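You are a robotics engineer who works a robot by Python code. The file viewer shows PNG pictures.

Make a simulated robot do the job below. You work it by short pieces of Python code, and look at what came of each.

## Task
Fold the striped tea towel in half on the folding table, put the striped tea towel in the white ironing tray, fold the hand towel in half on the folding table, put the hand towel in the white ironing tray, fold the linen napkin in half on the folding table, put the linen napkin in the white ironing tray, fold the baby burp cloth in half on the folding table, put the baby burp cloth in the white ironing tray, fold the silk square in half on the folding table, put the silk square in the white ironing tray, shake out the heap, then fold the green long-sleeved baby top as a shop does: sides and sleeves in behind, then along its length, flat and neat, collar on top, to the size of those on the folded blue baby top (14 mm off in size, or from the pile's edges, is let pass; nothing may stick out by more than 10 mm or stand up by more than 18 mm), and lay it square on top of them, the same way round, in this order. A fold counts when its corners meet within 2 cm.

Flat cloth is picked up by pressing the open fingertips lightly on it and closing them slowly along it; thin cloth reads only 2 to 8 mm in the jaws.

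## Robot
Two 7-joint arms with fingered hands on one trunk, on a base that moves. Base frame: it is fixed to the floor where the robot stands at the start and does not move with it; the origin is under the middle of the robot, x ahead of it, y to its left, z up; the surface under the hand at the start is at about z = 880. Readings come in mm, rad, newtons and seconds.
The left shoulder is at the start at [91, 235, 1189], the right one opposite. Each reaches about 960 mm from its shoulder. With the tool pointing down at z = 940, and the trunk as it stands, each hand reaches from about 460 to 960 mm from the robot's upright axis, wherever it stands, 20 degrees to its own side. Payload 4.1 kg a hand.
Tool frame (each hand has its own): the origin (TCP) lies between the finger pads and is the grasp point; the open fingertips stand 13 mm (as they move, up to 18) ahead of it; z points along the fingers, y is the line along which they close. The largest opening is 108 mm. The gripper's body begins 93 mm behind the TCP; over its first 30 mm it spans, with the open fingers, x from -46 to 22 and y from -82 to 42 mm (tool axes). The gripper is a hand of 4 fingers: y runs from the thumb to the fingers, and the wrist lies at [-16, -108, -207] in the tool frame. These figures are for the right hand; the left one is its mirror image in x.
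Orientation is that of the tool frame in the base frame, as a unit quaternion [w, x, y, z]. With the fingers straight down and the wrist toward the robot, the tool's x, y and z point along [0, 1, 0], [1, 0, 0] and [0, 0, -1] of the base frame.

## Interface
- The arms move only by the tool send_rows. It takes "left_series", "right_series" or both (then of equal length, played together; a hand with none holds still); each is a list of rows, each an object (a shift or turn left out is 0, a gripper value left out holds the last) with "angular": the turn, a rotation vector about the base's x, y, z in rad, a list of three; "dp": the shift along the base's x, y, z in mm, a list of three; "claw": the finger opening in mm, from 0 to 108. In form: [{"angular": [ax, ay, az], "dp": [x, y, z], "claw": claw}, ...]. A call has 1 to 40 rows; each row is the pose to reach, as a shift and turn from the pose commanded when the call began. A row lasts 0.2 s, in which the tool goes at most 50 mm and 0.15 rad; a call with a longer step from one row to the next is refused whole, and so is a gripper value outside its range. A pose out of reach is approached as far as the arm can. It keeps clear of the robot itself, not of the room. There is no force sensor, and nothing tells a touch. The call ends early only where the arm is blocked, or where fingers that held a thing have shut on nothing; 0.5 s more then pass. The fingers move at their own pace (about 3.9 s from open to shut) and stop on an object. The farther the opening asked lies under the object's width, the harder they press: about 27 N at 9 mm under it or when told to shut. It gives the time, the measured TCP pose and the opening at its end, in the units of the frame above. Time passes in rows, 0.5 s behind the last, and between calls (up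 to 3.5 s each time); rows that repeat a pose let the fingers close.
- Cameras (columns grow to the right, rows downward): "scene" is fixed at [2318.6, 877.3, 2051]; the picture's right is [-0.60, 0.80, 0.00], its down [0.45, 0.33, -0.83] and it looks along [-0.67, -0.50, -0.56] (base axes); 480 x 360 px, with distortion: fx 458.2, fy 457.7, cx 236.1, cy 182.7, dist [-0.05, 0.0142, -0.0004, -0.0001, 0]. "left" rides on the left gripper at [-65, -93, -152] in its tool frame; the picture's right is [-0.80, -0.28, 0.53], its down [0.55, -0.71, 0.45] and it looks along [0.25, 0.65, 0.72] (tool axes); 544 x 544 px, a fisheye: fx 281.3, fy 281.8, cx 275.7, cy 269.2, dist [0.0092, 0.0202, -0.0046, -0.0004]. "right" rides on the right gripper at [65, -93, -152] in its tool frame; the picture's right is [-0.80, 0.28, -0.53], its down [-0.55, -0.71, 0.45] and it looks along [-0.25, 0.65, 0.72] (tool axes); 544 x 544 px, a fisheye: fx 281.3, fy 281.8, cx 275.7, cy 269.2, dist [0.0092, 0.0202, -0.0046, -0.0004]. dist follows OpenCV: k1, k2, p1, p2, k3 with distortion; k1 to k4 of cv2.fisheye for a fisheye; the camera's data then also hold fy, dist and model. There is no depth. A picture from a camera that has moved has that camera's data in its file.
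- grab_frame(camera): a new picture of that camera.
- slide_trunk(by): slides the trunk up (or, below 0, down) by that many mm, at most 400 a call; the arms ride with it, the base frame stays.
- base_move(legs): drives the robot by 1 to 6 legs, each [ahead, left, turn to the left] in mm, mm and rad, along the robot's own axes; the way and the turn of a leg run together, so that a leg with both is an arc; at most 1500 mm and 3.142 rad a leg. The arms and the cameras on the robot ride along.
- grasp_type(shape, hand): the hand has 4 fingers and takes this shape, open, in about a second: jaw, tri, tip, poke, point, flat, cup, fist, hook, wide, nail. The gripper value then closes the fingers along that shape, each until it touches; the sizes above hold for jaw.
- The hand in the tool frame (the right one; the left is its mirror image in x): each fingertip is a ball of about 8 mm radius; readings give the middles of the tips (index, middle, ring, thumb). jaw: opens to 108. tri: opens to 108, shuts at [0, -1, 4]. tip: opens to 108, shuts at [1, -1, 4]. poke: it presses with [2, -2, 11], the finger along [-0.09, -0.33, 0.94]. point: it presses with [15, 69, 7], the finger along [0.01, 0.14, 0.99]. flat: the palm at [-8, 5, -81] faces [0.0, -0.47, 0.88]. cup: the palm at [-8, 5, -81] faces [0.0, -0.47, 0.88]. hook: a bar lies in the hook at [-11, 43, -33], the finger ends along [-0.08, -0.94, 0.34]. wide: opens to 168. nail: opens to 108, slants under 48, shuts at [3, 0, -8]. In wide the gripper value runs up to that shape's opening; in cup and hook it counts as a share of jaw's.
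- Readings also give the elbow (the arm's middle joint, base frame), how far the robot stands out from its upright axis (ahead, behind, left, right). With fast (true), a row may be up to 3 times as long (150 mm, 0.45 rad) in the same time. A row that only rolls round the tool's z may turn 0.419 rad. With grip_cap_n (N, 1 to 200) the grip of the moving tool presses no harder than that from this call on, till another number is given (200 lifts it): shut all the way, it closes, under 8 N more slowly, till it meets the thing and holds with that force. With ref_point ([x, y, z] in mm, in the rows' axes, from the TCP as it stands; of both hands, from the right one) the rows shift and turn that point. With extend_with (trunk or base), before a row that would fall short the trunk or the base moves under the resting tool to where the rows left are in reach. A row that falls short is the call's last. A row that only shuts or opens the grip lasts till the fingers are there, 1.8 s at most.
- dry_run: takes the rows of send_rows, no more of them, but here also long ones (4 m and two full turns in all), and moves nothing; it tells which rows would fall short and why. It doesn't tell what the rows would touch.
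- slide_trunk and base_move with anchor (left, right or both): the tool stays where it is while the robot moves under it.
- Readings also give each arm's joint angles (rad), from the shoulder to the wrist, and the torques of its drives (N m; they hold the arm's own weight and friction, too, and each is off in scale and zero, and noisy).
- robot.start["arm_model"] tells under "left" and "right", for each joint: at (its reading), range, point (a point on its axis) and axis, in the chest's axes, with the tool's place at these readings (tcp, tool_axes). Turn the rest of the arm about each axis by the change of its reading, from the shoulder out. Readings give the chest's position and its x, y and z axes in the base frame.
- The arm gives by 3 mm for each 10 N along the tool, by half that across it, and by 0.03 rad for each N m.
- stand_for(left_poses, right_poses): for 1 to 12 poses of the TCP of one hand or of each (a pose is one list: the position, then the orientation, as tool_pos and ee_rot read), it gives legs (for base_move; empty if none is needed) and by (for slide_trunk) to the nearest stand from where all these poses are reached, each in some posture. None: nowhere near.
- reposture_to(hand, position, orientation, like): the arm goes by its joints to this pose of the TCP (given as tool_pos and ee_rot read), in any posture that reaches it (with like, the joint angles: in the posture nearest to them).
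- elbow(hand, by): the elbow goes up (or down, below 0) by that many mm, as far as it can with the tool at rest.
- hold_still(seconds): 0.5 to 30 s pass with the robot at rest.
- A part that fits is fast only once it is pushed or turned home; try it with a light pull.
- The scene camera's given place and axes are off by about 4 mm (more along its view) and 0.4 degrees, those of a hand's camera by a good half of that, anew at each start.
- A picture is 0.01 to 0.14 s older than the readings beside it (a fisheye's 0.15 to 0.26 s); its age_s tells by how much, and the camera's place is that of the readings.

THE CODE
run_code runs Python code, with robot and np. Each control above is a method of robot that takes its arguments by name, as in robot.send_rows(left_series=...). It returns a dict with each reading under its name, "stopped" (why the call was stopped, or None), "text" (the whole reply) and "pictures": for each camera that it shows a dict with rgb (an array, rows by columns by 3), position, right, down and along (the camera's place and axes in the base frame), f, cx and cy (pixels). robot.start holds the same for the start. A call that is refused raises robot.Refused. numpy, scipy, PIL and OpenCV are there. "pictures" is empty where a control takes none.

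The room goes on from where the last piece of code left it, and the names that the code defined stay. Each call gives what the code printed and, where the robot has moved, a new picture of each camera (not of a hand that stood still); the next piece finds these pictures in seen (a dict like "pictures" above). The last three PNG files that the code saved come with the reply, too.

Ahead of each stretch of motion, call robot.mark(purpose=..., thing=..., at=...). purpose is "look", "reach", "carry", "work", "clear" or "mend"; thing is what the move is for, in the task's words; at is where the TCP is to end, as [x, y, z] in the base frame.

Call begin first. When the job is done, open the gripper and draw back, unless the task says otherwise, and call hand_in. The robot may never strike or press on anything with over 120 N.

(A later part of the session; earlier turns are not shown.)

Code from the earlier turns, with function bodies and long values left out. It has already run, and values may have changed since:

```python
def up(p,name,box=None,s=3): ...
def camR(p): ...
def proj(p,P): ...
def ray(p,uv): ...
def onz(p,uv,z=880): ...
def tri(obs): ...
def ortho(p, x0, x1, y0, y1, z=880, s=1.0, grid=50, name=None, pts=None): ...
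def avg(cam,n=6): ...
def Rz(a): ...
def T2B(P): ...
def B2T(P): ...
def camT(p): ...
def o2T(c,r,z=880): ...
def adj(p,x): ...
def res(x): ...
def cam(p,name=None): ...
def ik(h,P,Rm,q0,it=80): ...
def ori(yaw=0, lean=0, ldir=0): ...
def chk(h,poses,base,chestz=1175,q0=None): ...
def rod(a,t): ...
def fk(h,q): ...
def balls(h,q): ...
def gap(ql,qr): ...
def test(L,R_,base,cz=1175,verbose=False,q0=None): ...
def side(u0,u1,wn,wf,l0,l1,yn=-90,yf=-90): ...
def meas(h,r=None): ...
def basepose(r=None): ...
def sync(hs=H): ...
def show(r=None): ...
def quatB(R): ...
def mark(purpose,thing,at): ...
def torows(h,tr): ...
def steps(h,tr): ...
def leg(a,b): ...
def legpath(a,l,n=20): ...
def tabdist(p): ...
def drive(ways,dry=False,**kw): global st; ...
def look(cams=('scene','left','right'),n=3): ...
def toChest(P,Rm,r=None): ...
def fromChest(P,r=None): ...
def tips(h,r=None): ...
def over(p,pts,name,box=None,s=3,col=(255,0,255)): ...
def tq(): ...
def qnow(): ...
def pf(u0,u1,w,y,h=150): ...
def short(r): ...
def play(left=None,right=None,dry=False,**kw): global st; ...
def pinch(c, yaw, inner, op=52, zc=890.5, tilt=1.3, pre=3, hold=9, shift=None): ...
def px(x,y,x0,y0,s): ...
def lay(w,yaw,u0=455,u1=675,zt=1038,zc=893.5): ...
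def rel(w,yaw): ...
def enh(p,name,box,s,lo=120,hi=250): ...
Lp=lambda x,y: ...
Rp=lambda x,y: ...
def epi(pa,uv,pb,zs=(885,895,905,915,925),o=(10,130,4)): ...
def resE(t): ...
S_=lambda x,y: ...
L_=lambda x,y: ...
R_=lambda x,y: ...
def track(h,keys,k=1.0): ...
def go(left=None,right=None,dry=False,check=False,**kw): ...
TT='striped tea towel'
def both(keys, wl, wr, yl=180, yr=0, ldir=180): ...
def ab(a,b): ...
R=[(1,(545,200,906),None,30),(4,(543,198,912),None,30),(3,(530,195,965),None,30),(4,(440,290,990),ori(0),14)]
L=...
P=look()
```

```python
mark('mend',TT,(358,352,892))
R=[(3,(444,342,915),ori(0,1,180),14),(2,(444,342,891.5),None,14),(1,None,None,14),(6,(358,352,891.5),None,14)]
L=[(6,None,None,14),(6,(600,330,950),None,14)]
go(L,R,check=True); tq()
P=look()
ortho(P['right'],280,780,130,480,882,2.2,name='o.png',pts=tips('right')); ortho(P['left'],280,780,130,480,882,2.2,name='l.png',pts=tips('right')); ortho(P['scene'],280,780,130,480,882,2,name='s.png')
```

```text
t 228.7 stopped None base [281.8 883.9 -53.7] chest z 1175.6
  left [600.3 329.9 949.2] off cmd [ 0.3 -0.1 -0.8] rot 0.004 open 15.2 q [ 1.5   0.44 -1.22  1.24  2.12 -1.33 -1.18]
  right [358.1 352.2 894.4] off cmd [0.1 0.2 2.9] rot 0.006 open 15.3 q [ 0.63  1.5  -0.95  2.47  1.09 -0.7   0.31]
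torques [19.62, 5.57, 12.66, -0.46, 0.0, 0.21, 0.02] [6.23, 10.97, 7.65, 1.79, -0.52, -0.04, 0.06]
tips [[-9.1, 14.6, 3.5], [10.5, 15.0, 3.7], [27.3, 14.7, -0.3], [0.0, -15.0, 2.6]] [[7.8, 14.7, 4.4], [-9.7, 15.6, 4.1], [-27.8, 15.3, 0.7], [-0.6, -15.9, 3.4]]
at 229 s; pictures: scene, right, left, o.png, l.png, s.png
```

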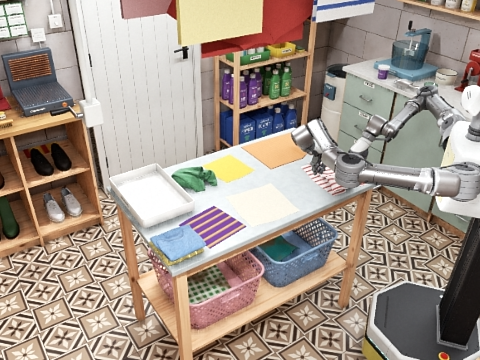

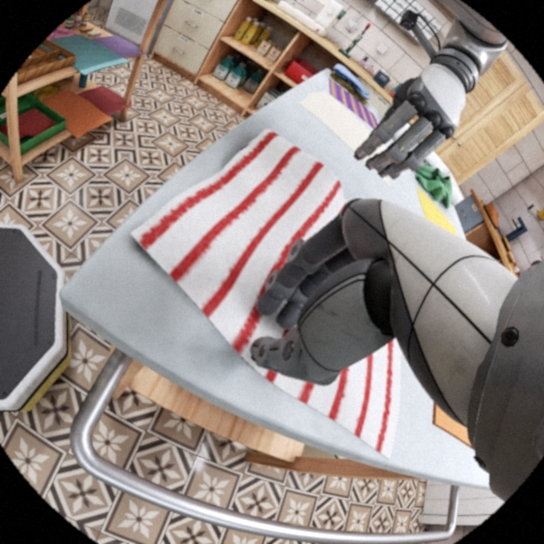

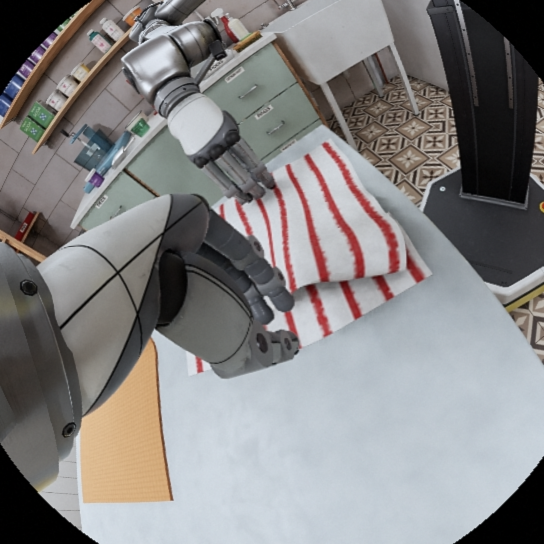

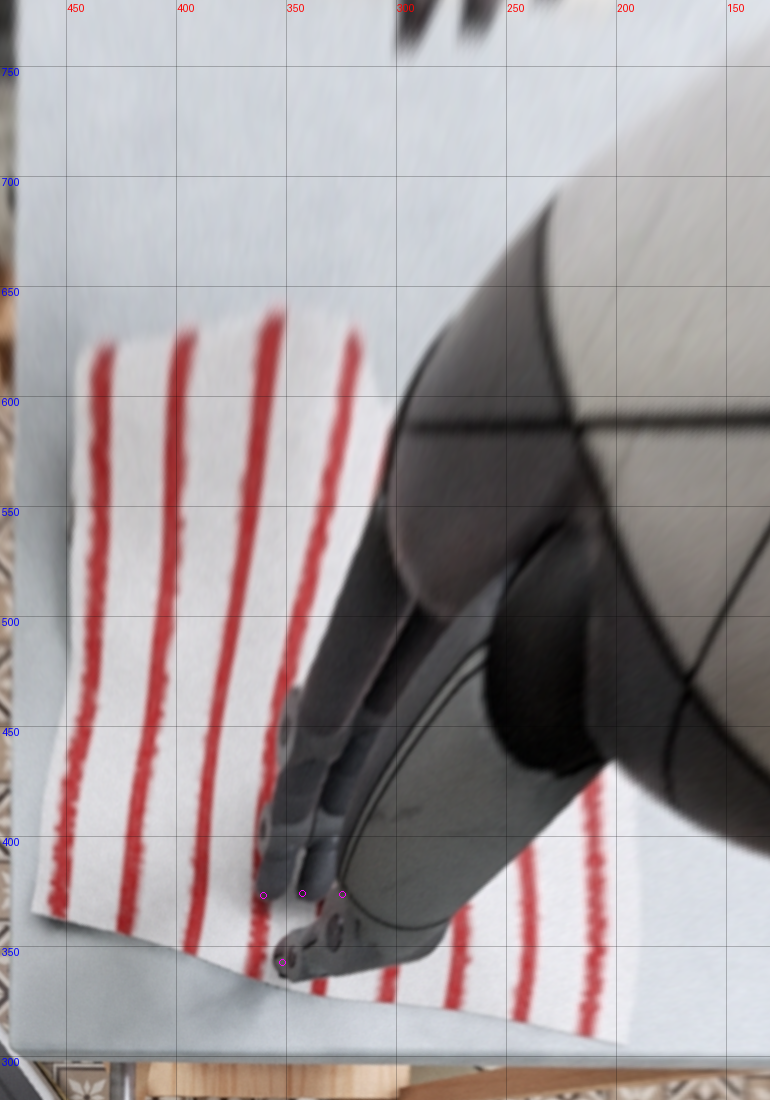

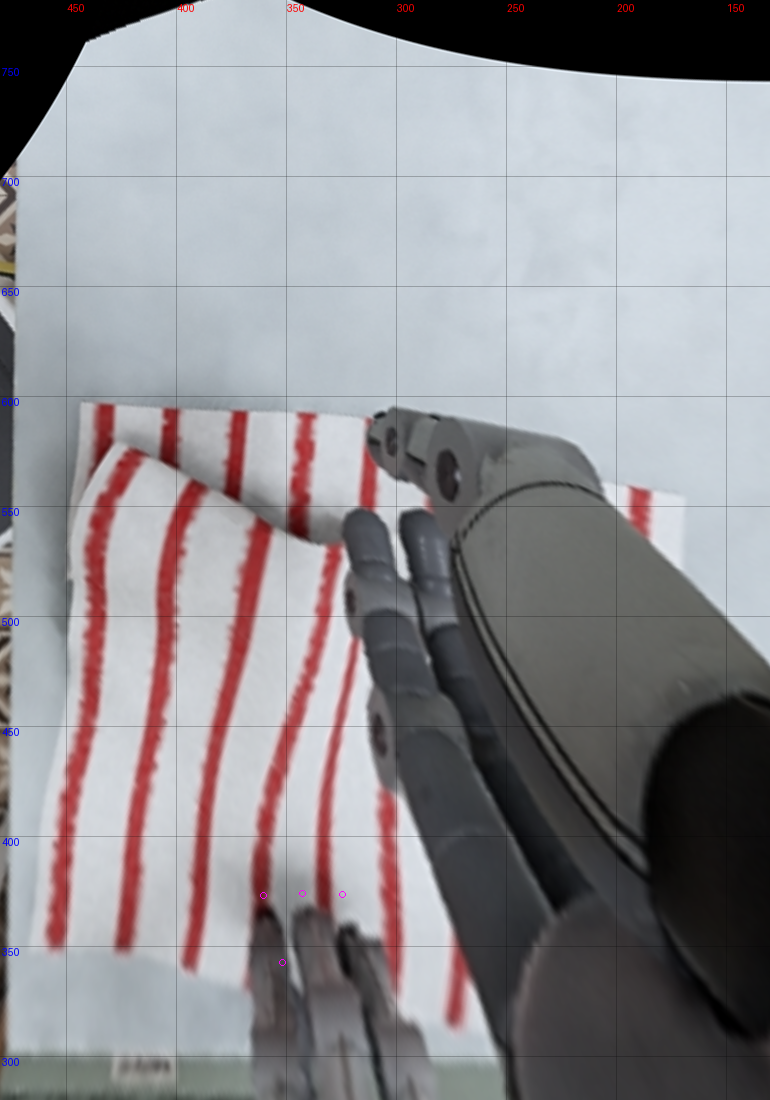

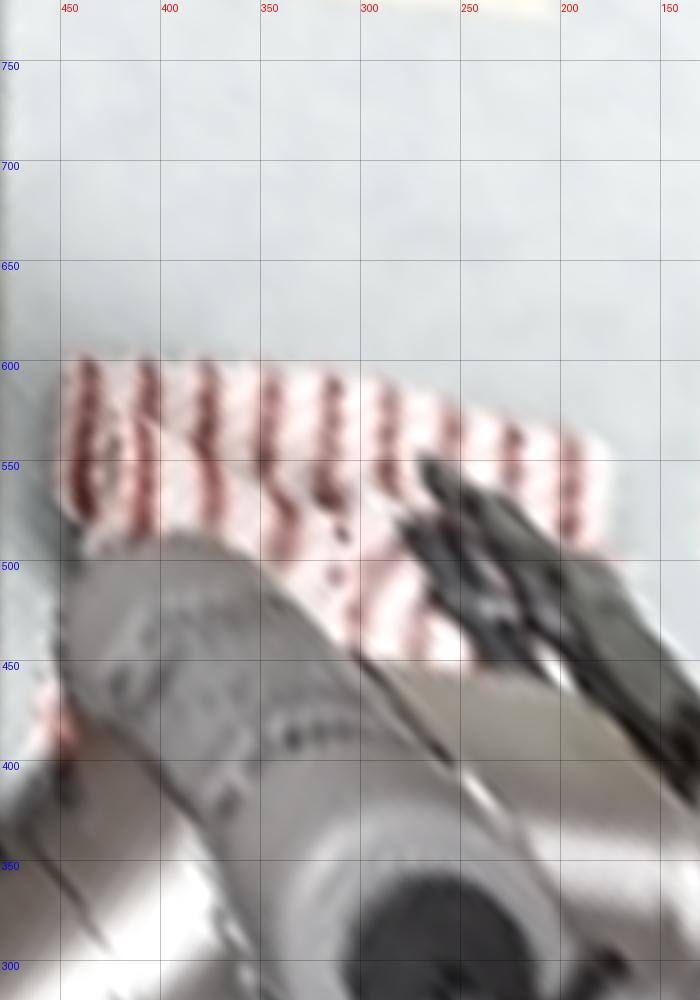

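```python
mark('mend',TT,(722,326,892))
L=[(3,(570,325,910),ori(180,1,0),14),(2,(568,325,891.5),None,14),(1,None,None,14),(9,(722,326,891.5),None,14)]
R=[(6,None,None,14),(9,(360,331,891.5),None,14)]
r=go(L,R,check=True); tq()
P=look()
ortho(P['right'],280,780,130,480,882,2.2,name='o.png',pts=tips('right')); ortho(P['left'],280,780,130,480,882,2.2,name='l.png',pts=tips('right')); ortho(P['scene'],280,780,130,480,882,2,name='s.png')
```

```text
t 232.5 stopped None base [281.8 883.9 -53.7] chest z 1175.5
  left [720.8 324.8 893.1] off cmd [-1.2 -1.2  1.6] rot 0.007 open 12.9 q [ 1.43  0.36 -1.16  0.76  2.08 -1.55 -1.57]
  right [358.9 332.4 893.6] off cmd [-1.1  1.4  2.1] rot 0.005 open 11.7 q [ 0.66  1.5  -0.96  2.41  1.18 -0.7   0.23]
torques [18.71, 6.84, 6.75, -1.1, -1.05, -0.02, -0.06] [7.2, 10.24, 8.17, 0.28, -1.07, 0.02, -0.08]
tips [[-8.4, 13.8, 4.0], [10.2, 12.8, 3.6], [26.8, 7.9, 0.0], [-0.8, -10.9, 1.7]] [[8.8, 13.5, 3.8], [-9.3, 12.3, 3.9], [-26.6, 7.5, 0.3], [0.7, -11.1, 1.8]]
at 233 s; pictures: scene, right, left, o.png, l.png, s.png
```

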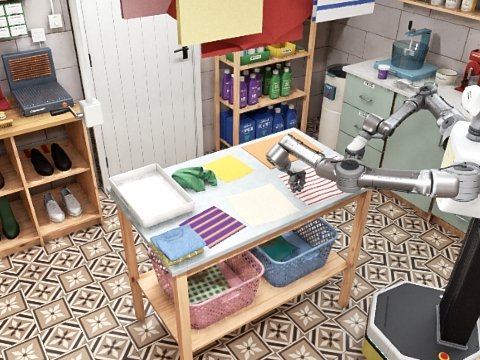

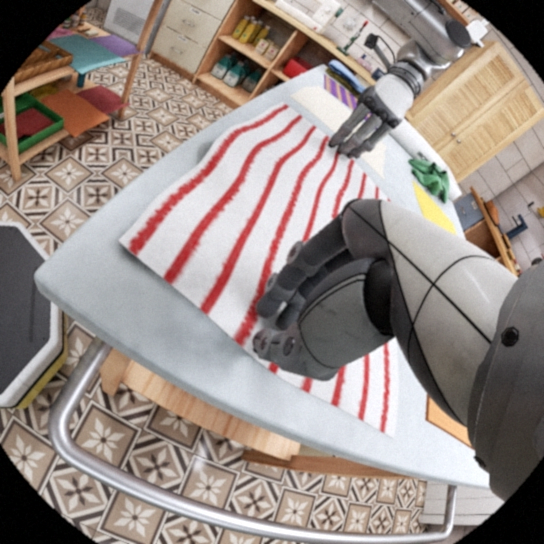

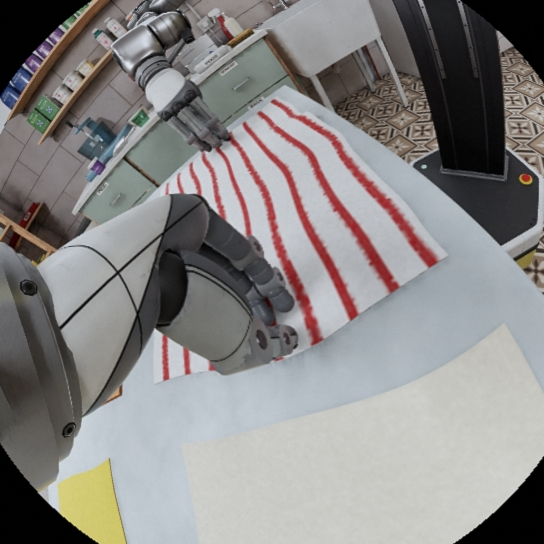

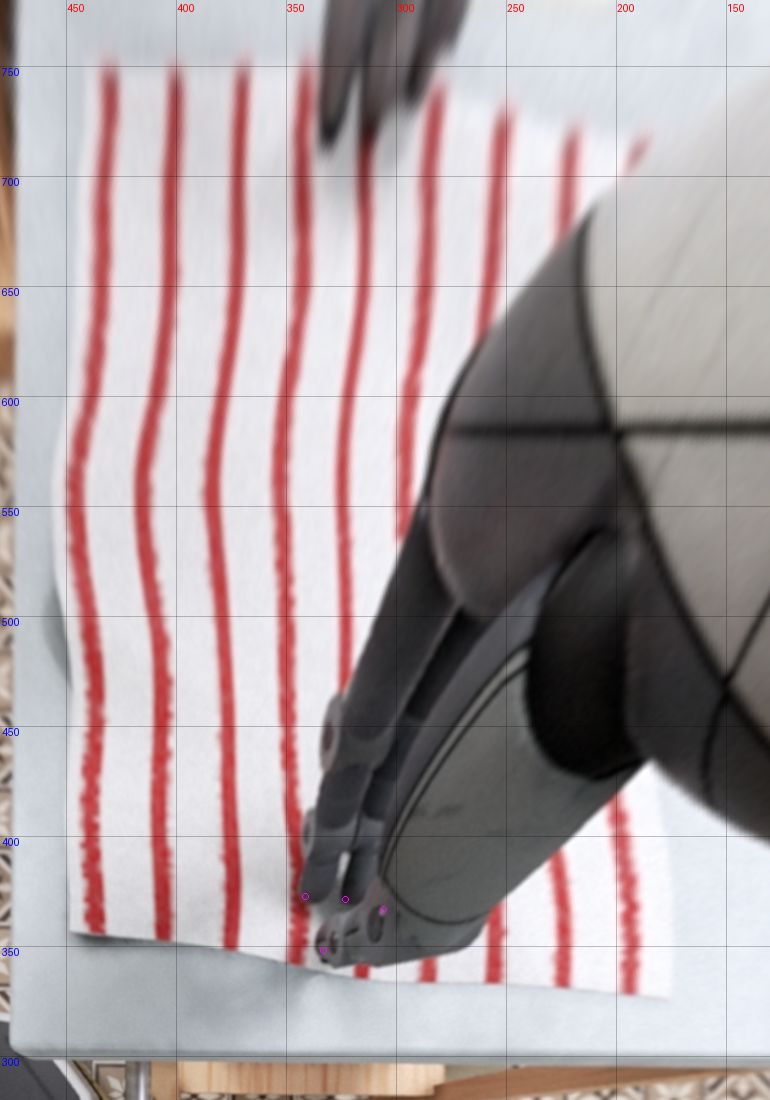

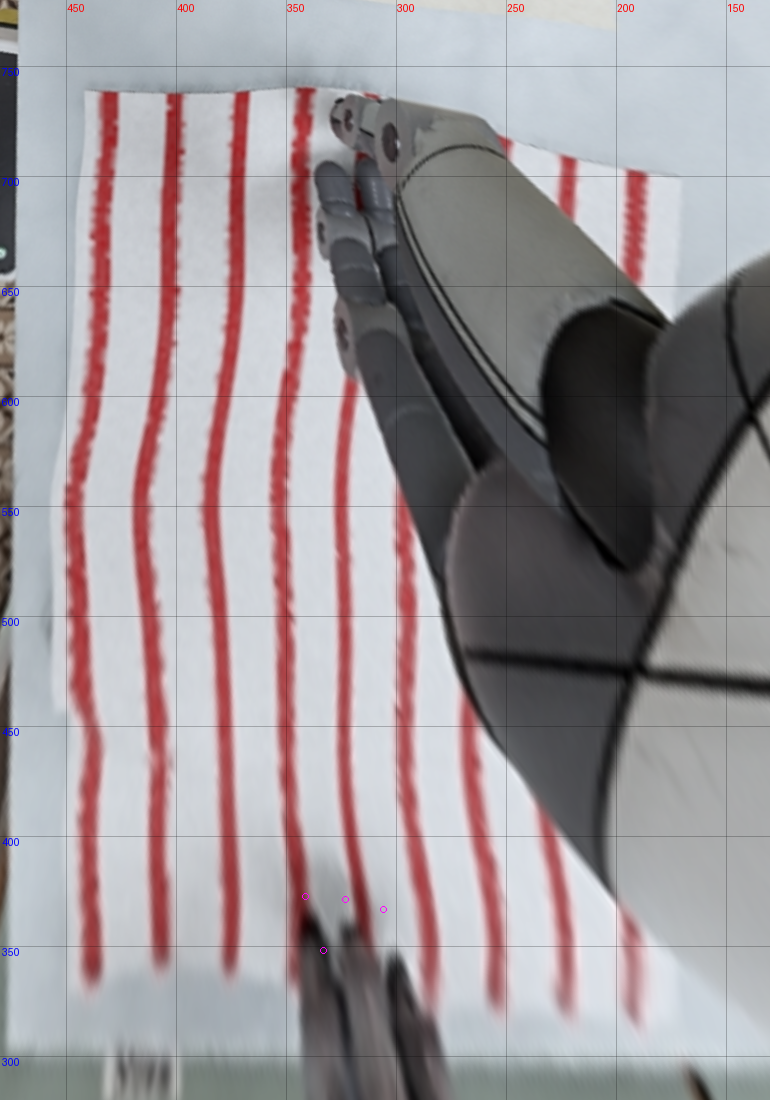

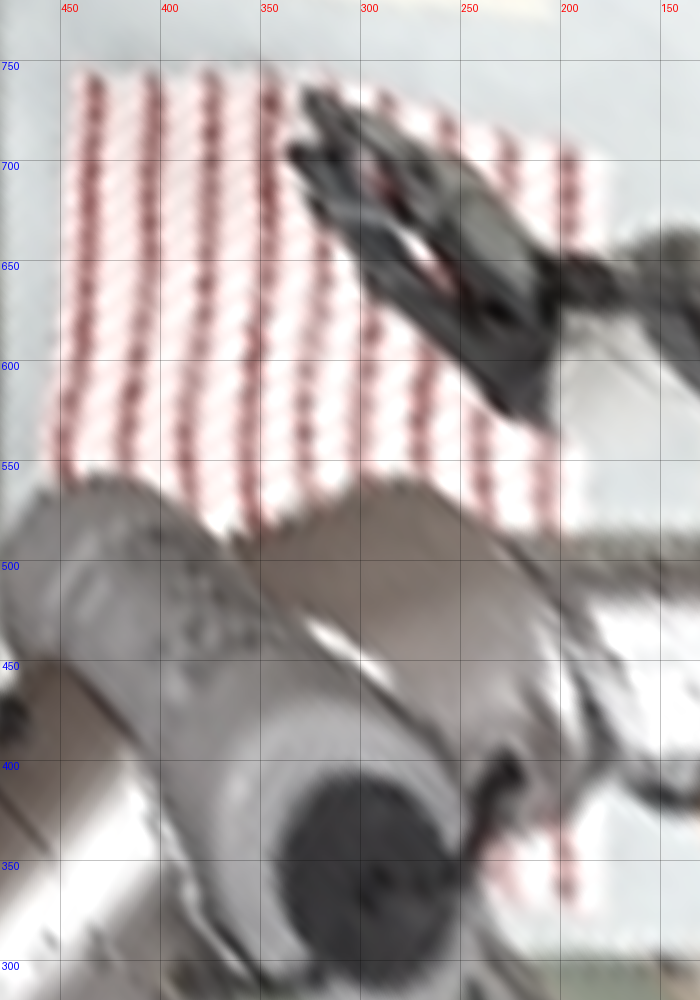

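```python
mark('reach',TT,(510,215,1020))
L=[(2,(720,326,925),None,40),(7,(560,430,1040),ori(180),58)]
R=[(2,(361,331,925),None,40),(7,(490,215,1040),ori(0),58)]
go(L,R,check=True)
P=look()
ortho(P['right'],280,780,130,480,882,2.2,name='o.png'); ortho(P['left'],280,780,130,480,882,2.2,name='l.png'); ortho(P['scene'],280,780,130,480,882,2,name='s.png')
print(P['right']['position'],P['left']['position'])
```

```text
t 234.9 stopped None base [281.8 884.  -53.7] chest z 1175.7
  left [ 560.1  429.9 1040. ] off cmd [ 0.1 -0.1  0. ] rot 0.002 open 55.3 q [ 1.58  0.7  -1.19  1.77  2.19 -1.21 -0.87]
  right [ 488.7  215.3 1040.4] off cmd [-1.3  0.3  0.4] rot 0.007 open 55.8 q [ 1.17  1.2  -0.9   1.9   1.63 -1.09  0.  ]
[ 395.34819361  278.53973829 1192.9       ] [ 652.60704317  494.8471453  1191.8       ]
at 235 s; pictures: scene, right, left, o.png, l.png, s.png
```

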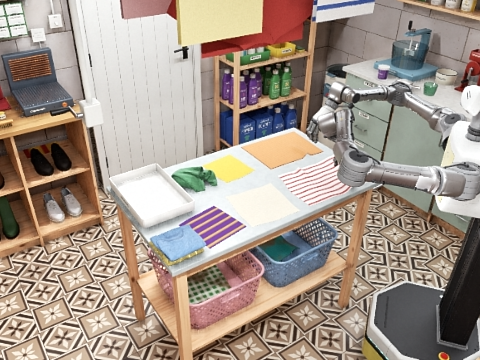

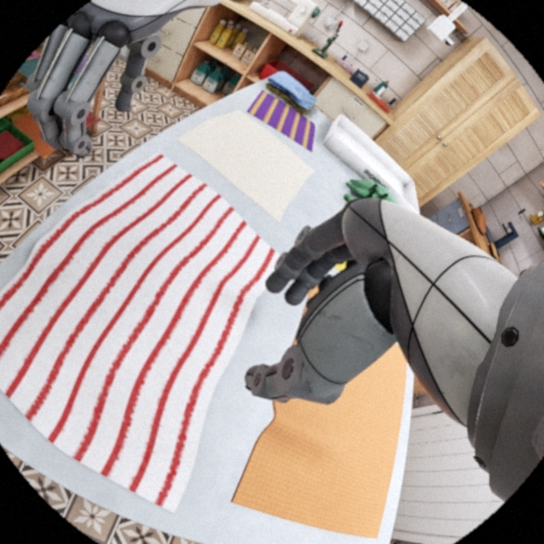

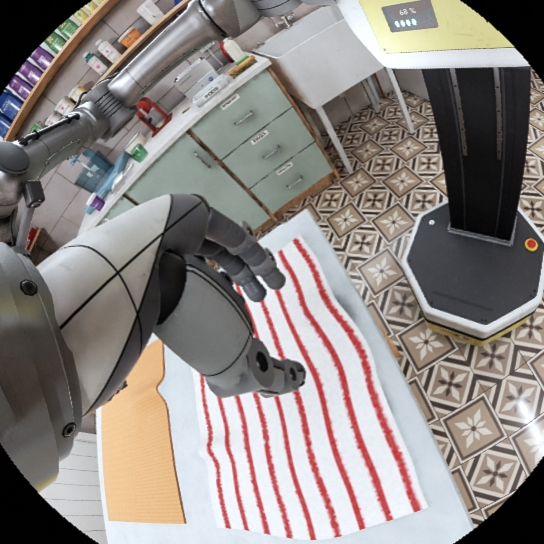

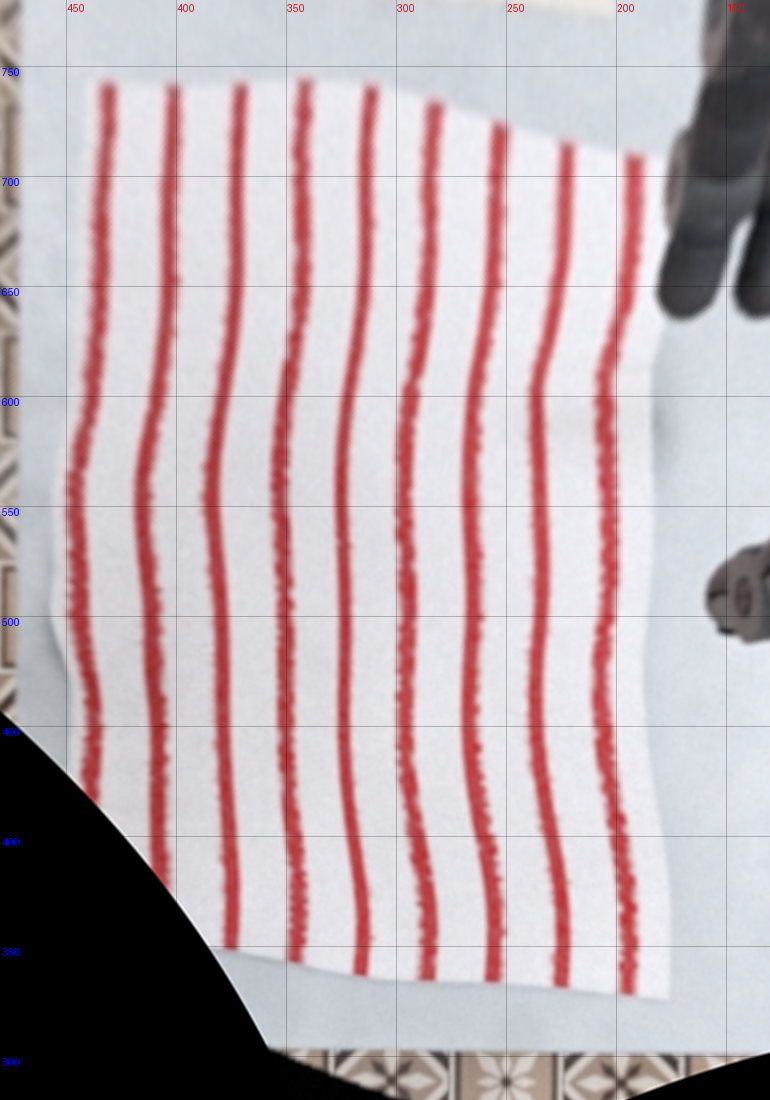

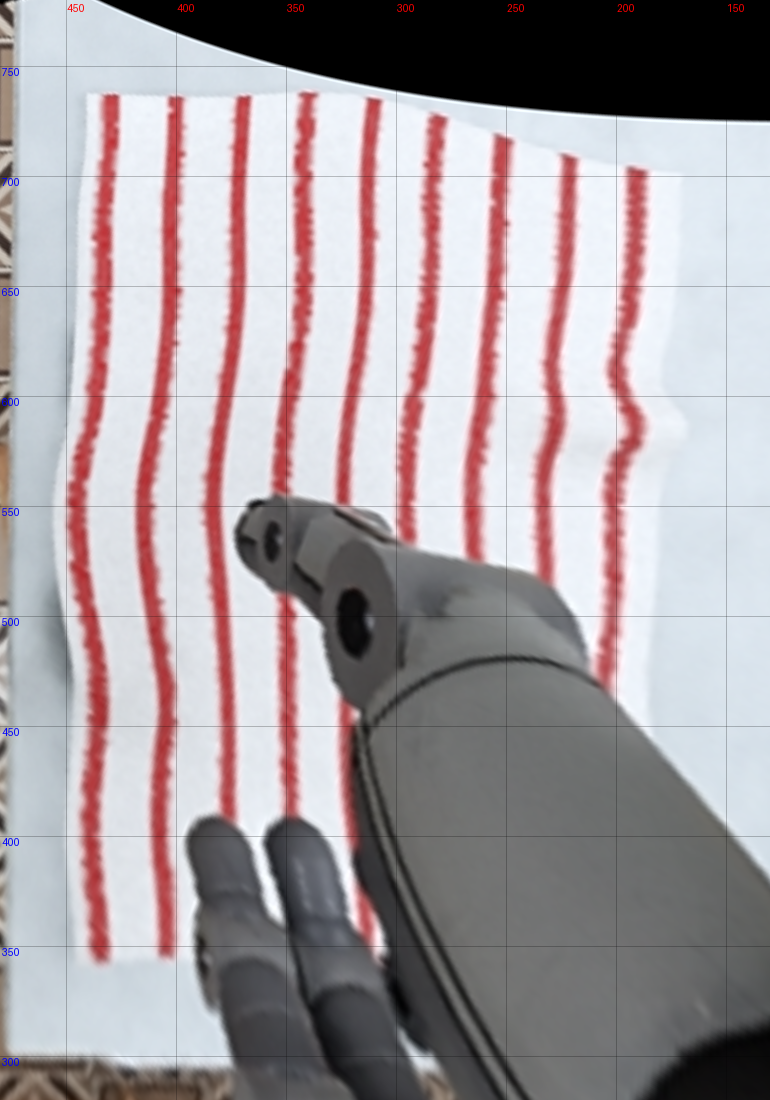

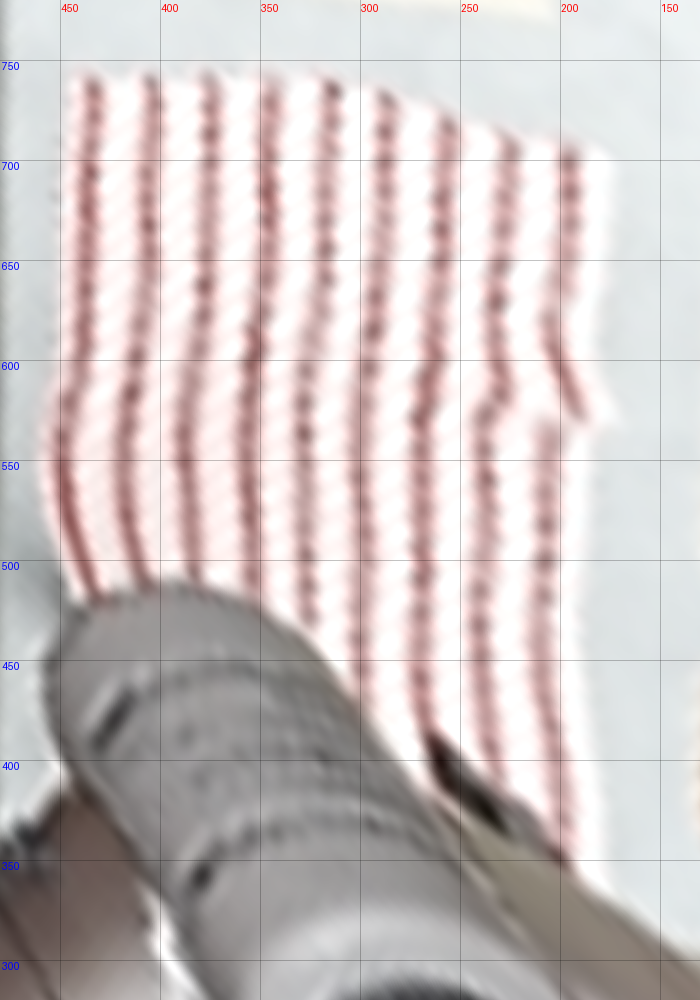

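```python
mark('reach',TT,(521,210,890))
RL=ori(180,0.9,0); RR=ori(0,0.6,180)
L=[(4,(545,438,912),RL,62),(2,(545,438,896),None,62),(2,(545,438,890),None,62)]
R=[(4,(521.5,210,912),RR,62),(2,(521.5,210,896),None,62),(2,(521.5,210,890),None,62)]
go(L,R); tq(); print(tips('left').round(1),tips('right').round(1))
P=look(('left','right'))
ortho(P['right'],330,780,130,480,882,2,name='o.png',pts=tips('right')); ortho(P['left'],330,780,130,480,882,2,name='l.png',pts=tips('left'))
```

```text
t 236.8 stopped None base [281.8 884.  -53.7] chest z 1174.1
  left [544.8 437.9 893.1] off cmd [-0.2 -0.1  3.1] rot 0.009 open 61.2 q [ 1.4   0.63 -1.35  1.81  1.99 -1.02 -0.92]
  right [520.6 210.6 894. ] off cmd [-0.9  0.6  4. ] rot 0.005 open 61.7 q [ 1.01  1.05 -1.03  1.81  1.4  -0.89 -0.02]
torques [14.2, 3.59, 9.48, -0.58, 0.03, -0.12, -0.05] [12.96, 6.52, 8.14, 1.89, 0.06, 0.0, 0.04]
tips [[-9.0, 38.0, 4.5], [9.7, 37.2, 4.0], [26.8, 38.9, 0.3], [3.9, -38.4, 2.2]] [[8.3, 37.8, 3.7], [-10.7, 38.7, 4.2], [-27.0, 39.1, 0.3], [-3.8, -38.8, 3.2]]
[[506.8 446.9 888.9]
 [507.6 428.2 889.6]
 [505.9 411.1 893.4]
 [583.2 433.9 890.5]] [[558.4 219.  890.7]
 [559.4 200.  890.2]
 [559.8 183.7 894.2]
 [481.8 206.6 890.4]]
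at 237 s; pictures: scene, right, left, o.png, l.png
```

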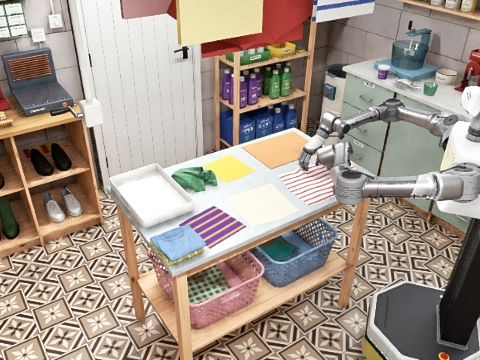

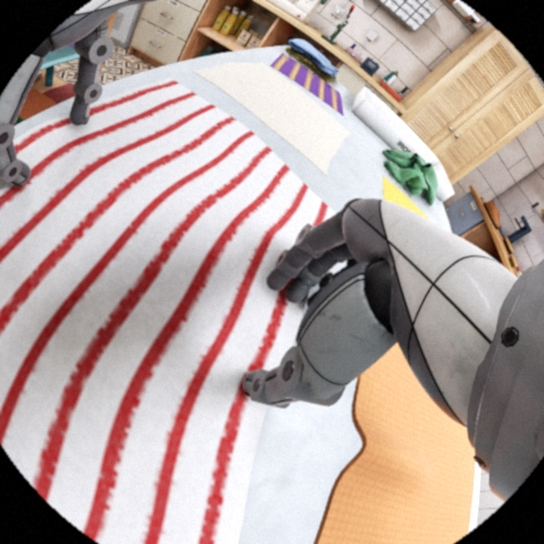

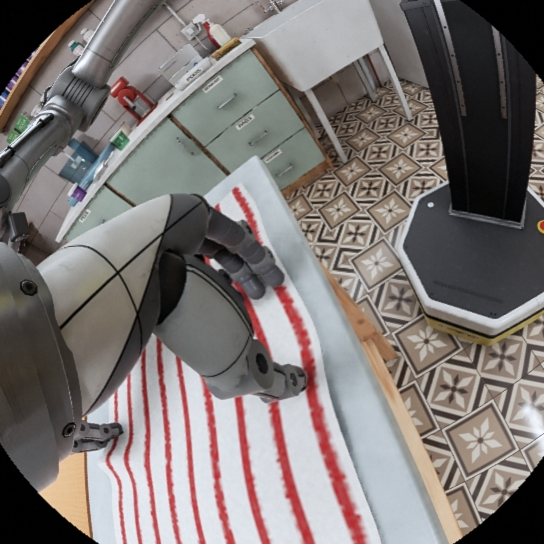

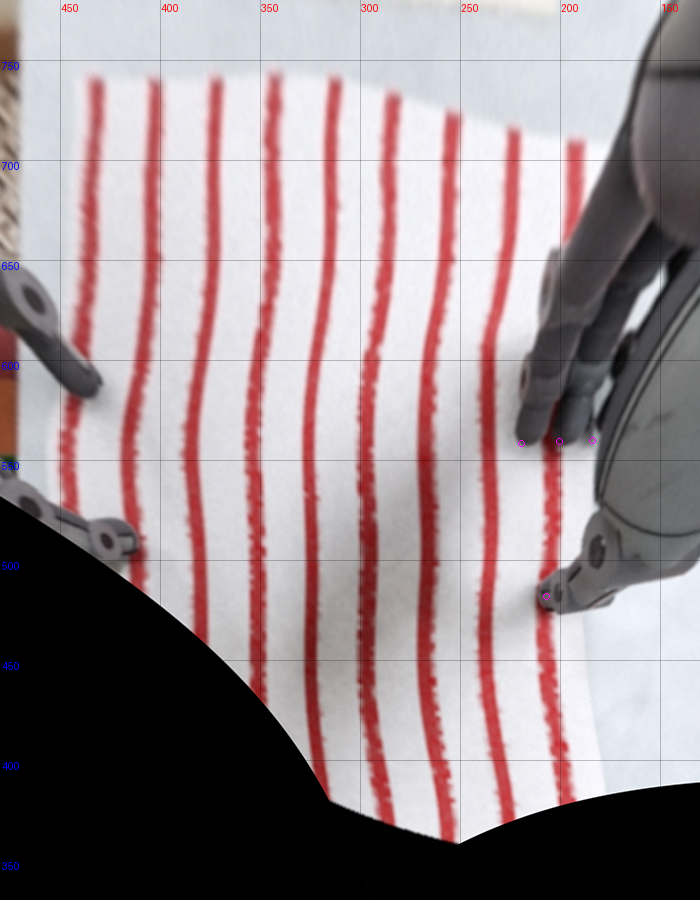

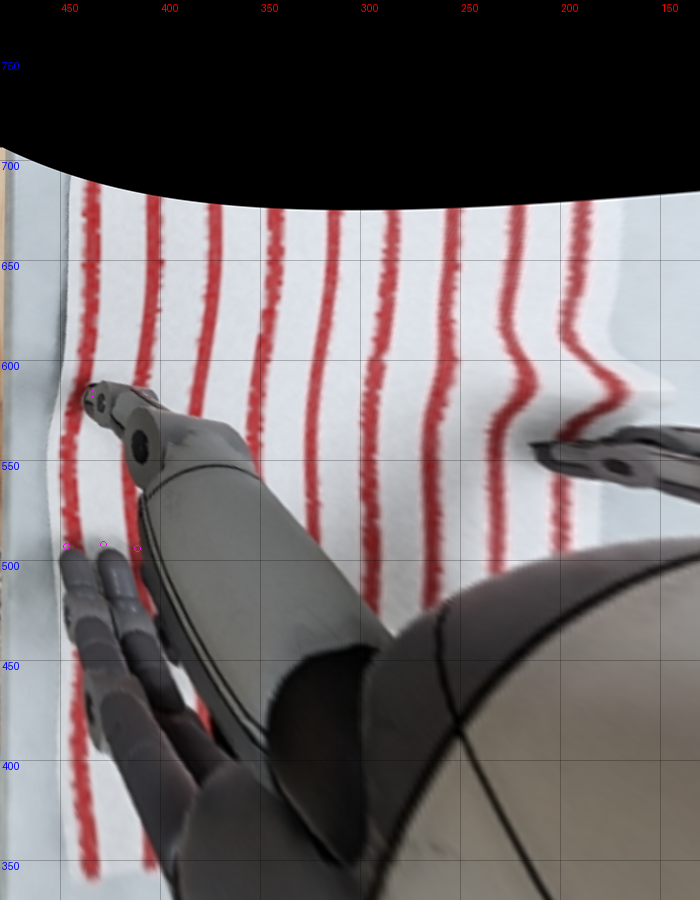

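```python
mark('work',TT,(521,212,890))
L=[(1,(545,438,890),ori(180,1.3,0),0),(13,(545,436,890),None,0)]
R=[(1,(521.5,210,890),None,0),(13,(521.5,212,890),None,0)]
go(L,R); tq()
P=look(('left','right'))
ortho(P['right'],330,780,130,480,882,2,name='o.png',pts=tips('right')); ortho(P['left'],330,780,130,480,882,2,name='l.png',pts=tips('left'))
```

```text
t 240.0 stopped None base [281.8 883.9 -53.7] chest z 1173.7
  left [545.8 435.8 892.5] off cmd [ 0.8 -0.2  2.5] rot 0.007 open 4.3 q [ 1.4   0.63 -1.34  1.8   2.   -1.03 -0.94]
  right [521.5 211.9 894.3] off cmd [ 0.  -0.1  4.3] rot 0.005 open 0.0 q [ 1.01  1.05 -1.03  1.81  1.39 -0.89 -0.02]
torques [14.9, 3.98, 10.02, -0.45, 0.09, -0.21, -0.03] [12.55, 7.23, 8.16, 1.3, -0.6, -0.03, -0.06]
tips [[-8.7, -1.1, 3.1], [9.5, 2.3, 3.5], [27.0, 1.6, 0.1], [0.0, -15.1, 2.0]] [[8.5, -1.5, 3.5], [-10.3, -0.4, 4.4], [-26.6, 1.0, -0.5], [-0.5, -14.8, 2.2]]
at 241 s; pictures: scene, right, left, o.png, l.png
```

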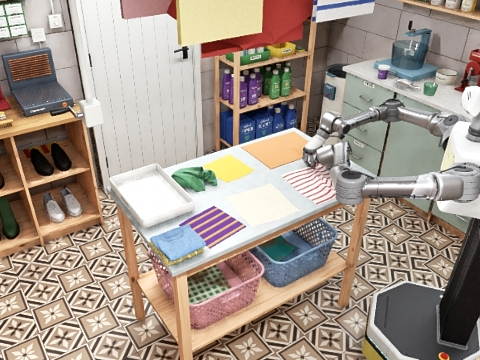

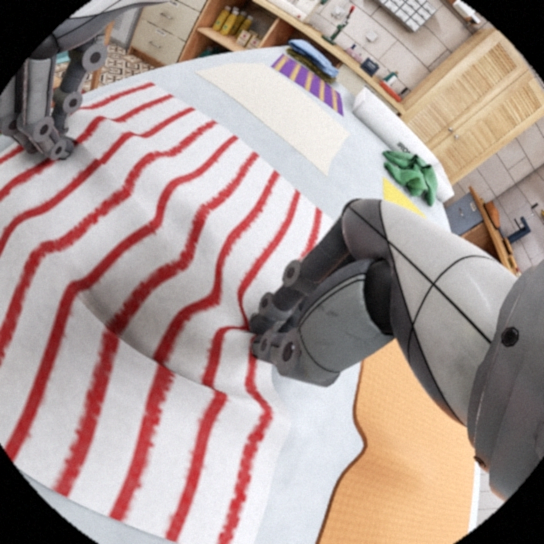

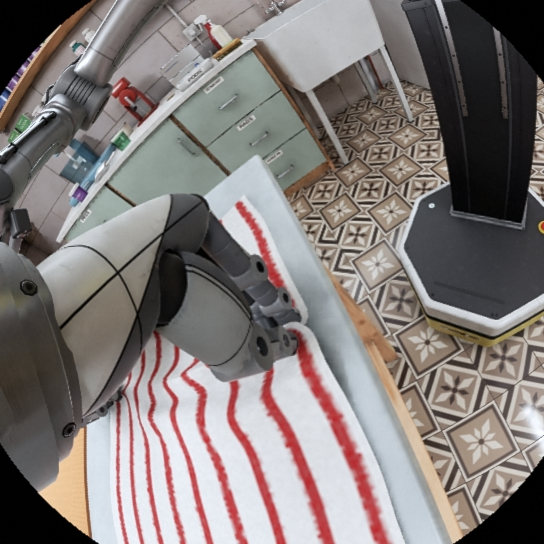

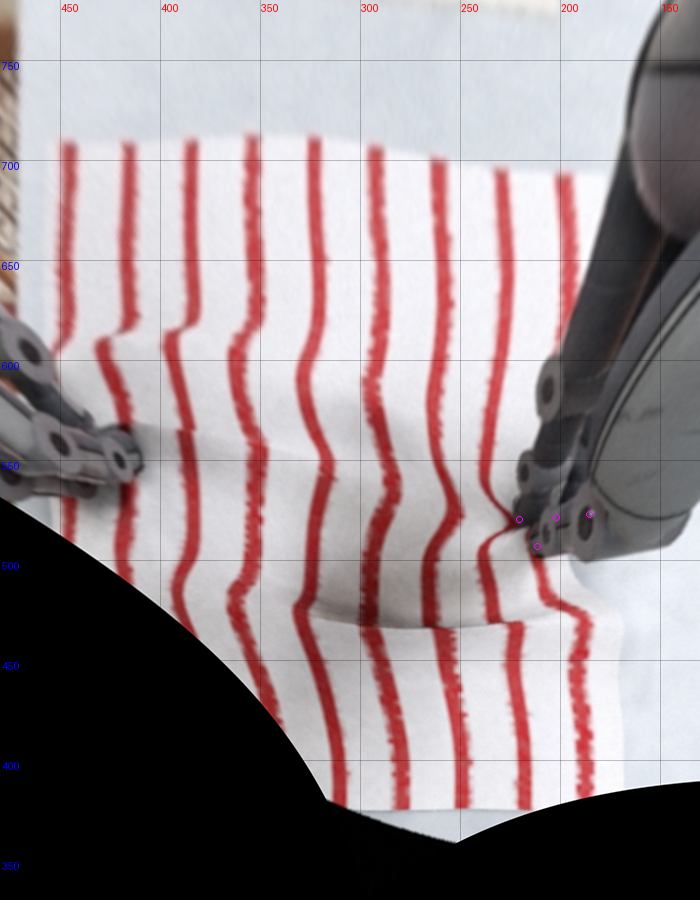

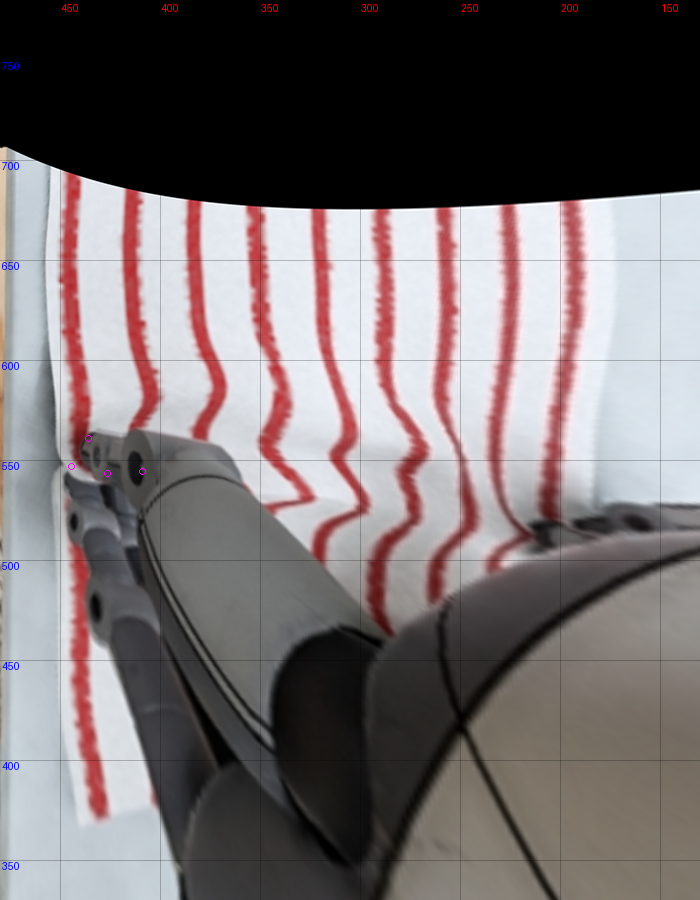

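```python
mark('work',TT,(525,210,965))
L=[(2,(545,436,912),ori(180),0),(3,(540,437,965),None,0)]
R=[(2,(521.5,212,912),ori(0),0),(3,(526,210,965),None,0)]
go(L,R); tq()
P=look()
ortho(P['right'],330,780,130,480,882,2,name='o.png',pts=tips('right')); ortho(P['left'],330,780,130,480,882,2,name='l.png',pts=tips('left')); ortho(P['scene'],330,780,130,480,882,2,name='s.png')
print(tips('left').round(),tips('right').round())
```

```text
t 242.1 stopped None base [281.8 884.  -53.7] chest z 1176.2
  left [540.3 436.6 964.9] off cmd [ 0.3 -0.4 -0.1] rot 0.002 open 0.0 q [ 1.5   0.66 -1.28  1.84  2.07 -1.09 -0.86]
  right [524.9 209.8 965.3] off cmd [-1.1 -0.2  0.3] rot 0.005 open 0.0 q [ 1.11  1.08 -0.98  1.83  1.49 -1.    0.  ]
torques [16.91, 5.0, 14.6, -1.75, -0.06, 0.31, 0.04] [16.16, 8.46, 13.01, 0.37, -1.12, 0.46, 0.11]
tips [[-8.5, -0.5, 2.8], [8.3, 2.5, 5.6], [27.0, 1.6, 0.1], [0.1, -15.0, 3.4]] [[8.9, -0.5, 4.4], [-12.1, -1.8, 2.7], [-27.1, 0.8, 0.2], [1.1, -11.9, 2.1]]
[[541. 445. 962.]
 [538. 428. 959.]
 [539. 410. 965.]
 [555. 436. 961.]] [[524. 219. 961.]
 [523. 198. 963.]
 [526. 183. 965.]
 [513. 211. 963.]]
at 243 s; pictures: scene, right, left, o.png, l.png, s.png
```

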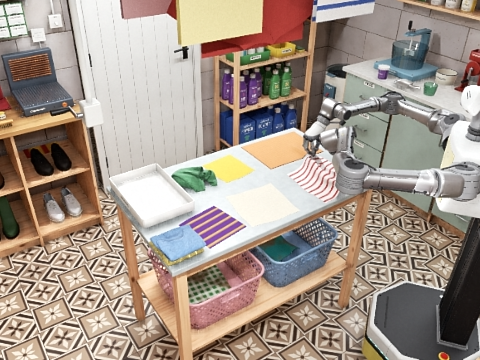

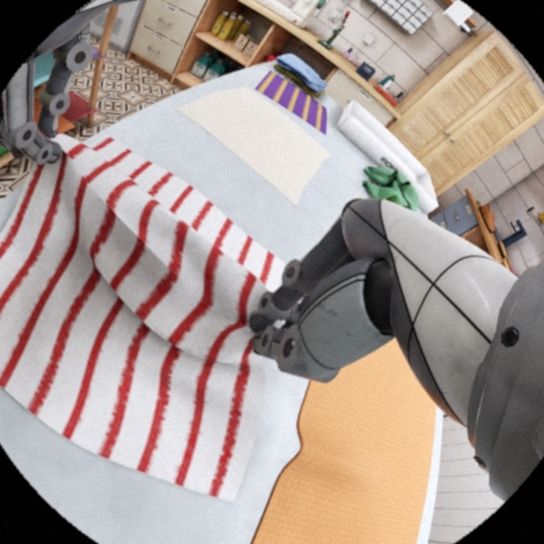

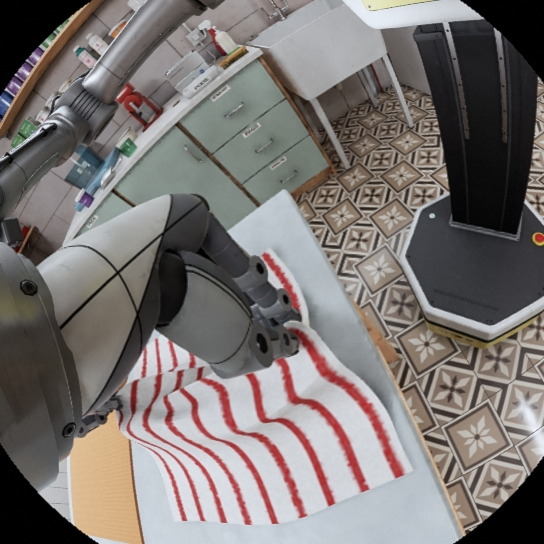

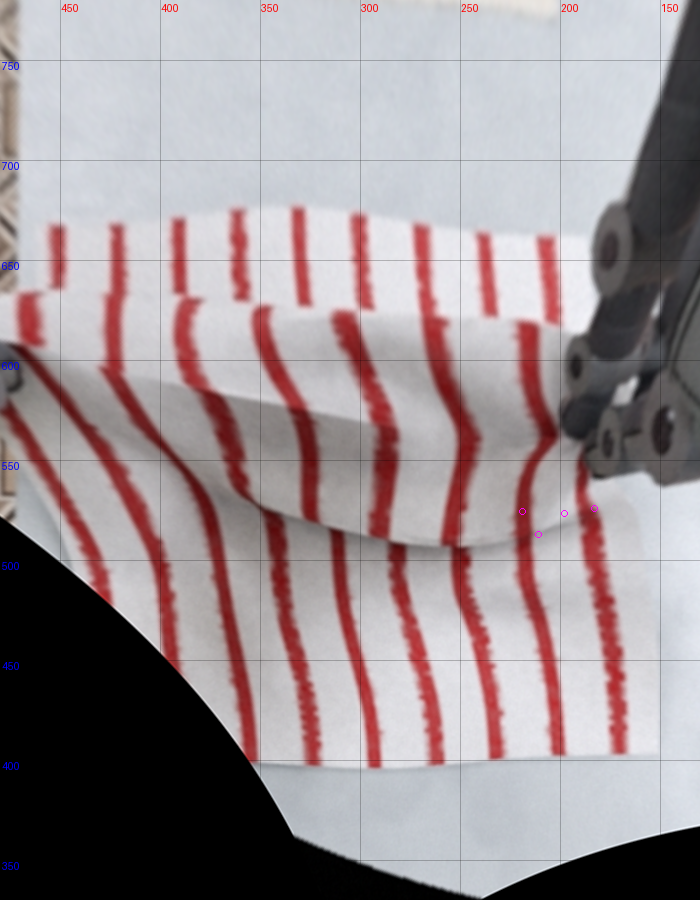

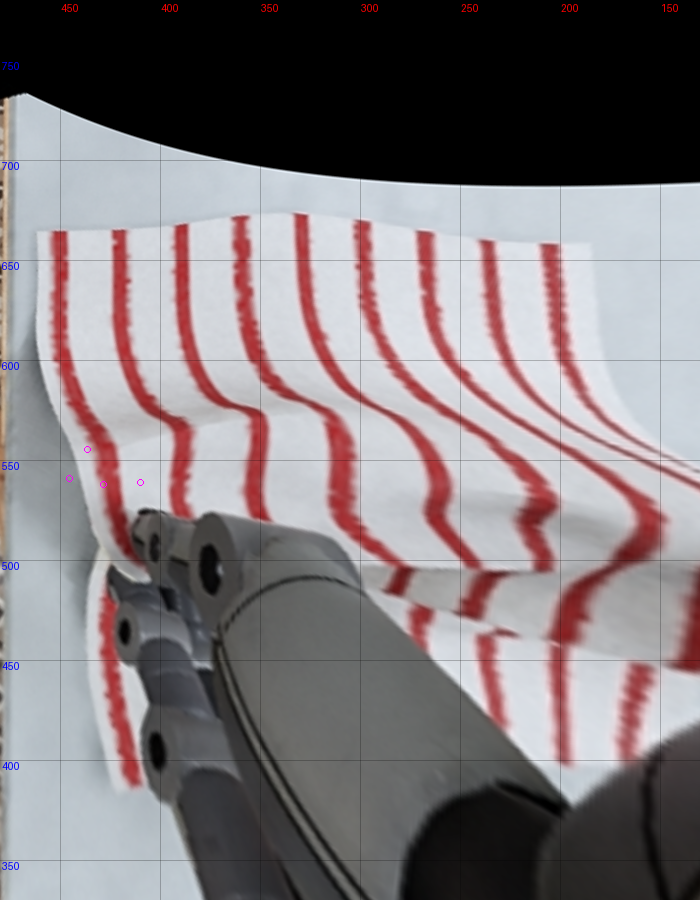

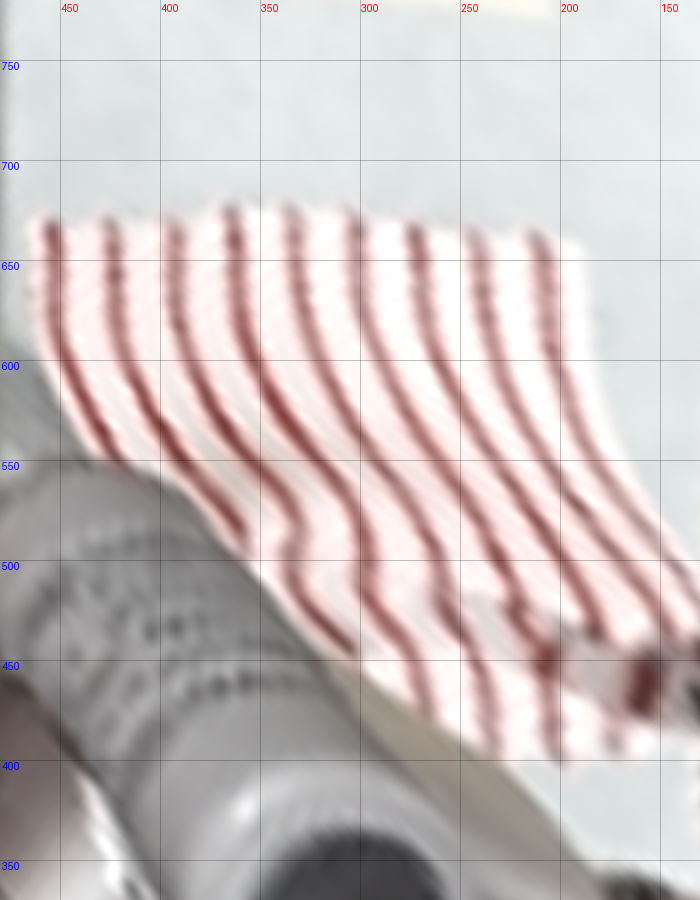

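```python
mark('work',TT,(500,205,1105))
L=[(6,(505,432,1105),ori(180),0)]
R=[(6,(500,205,1105),ori(0),0)]
go(L,R); tq()
P=look()
enh(P['right'],'r.png',(0,100,330,470),3,20,240); enh(P['left'],'l.png',(80,280,450,544),3,20,250); up(P['scene'],'s.png',(270,90,390,210),8)
```

```text
t 244.5 stopped None base [281.8 884.  -53.7] chest z 1175.2
  left [ 505.5  431.1 1105.1] off cmd [ 0.5 -0.9  0.1] rot 0.002 open 0.0 q [ 1.69  0.65 -1.13  1.78  2.24 -1.22 -0.74]
  right [ 498.8  204.8 1105.4] off cmd [-1.2 -0.2  0.4] rot 0.005 open 0.0 q [ 1.3   1.18 -0.88  1.81  1.72 -1.2  -0.02]
torques [16.51, 4.83, 14.04, -4.22, -0.18, 0.41, 0.03] [16.14, 7.05, 12.23, -1.02, -1.12, 0.55, -0.05]
tips [[-8.9, 0.4, 3.9], [8.3, 2.5, 5.6], [27.0, 1.6, 0.1], [0.3, -14.0, 3.0]] [[8.9, -0.5, 4.4], [-12.1, -1.8, 2.7], [-27.1, 0.8, 0.2], [1.1, -11.9, 2.1]]
at 247 s; pictures: scene, right, left, r.png, l.png, s.png
```

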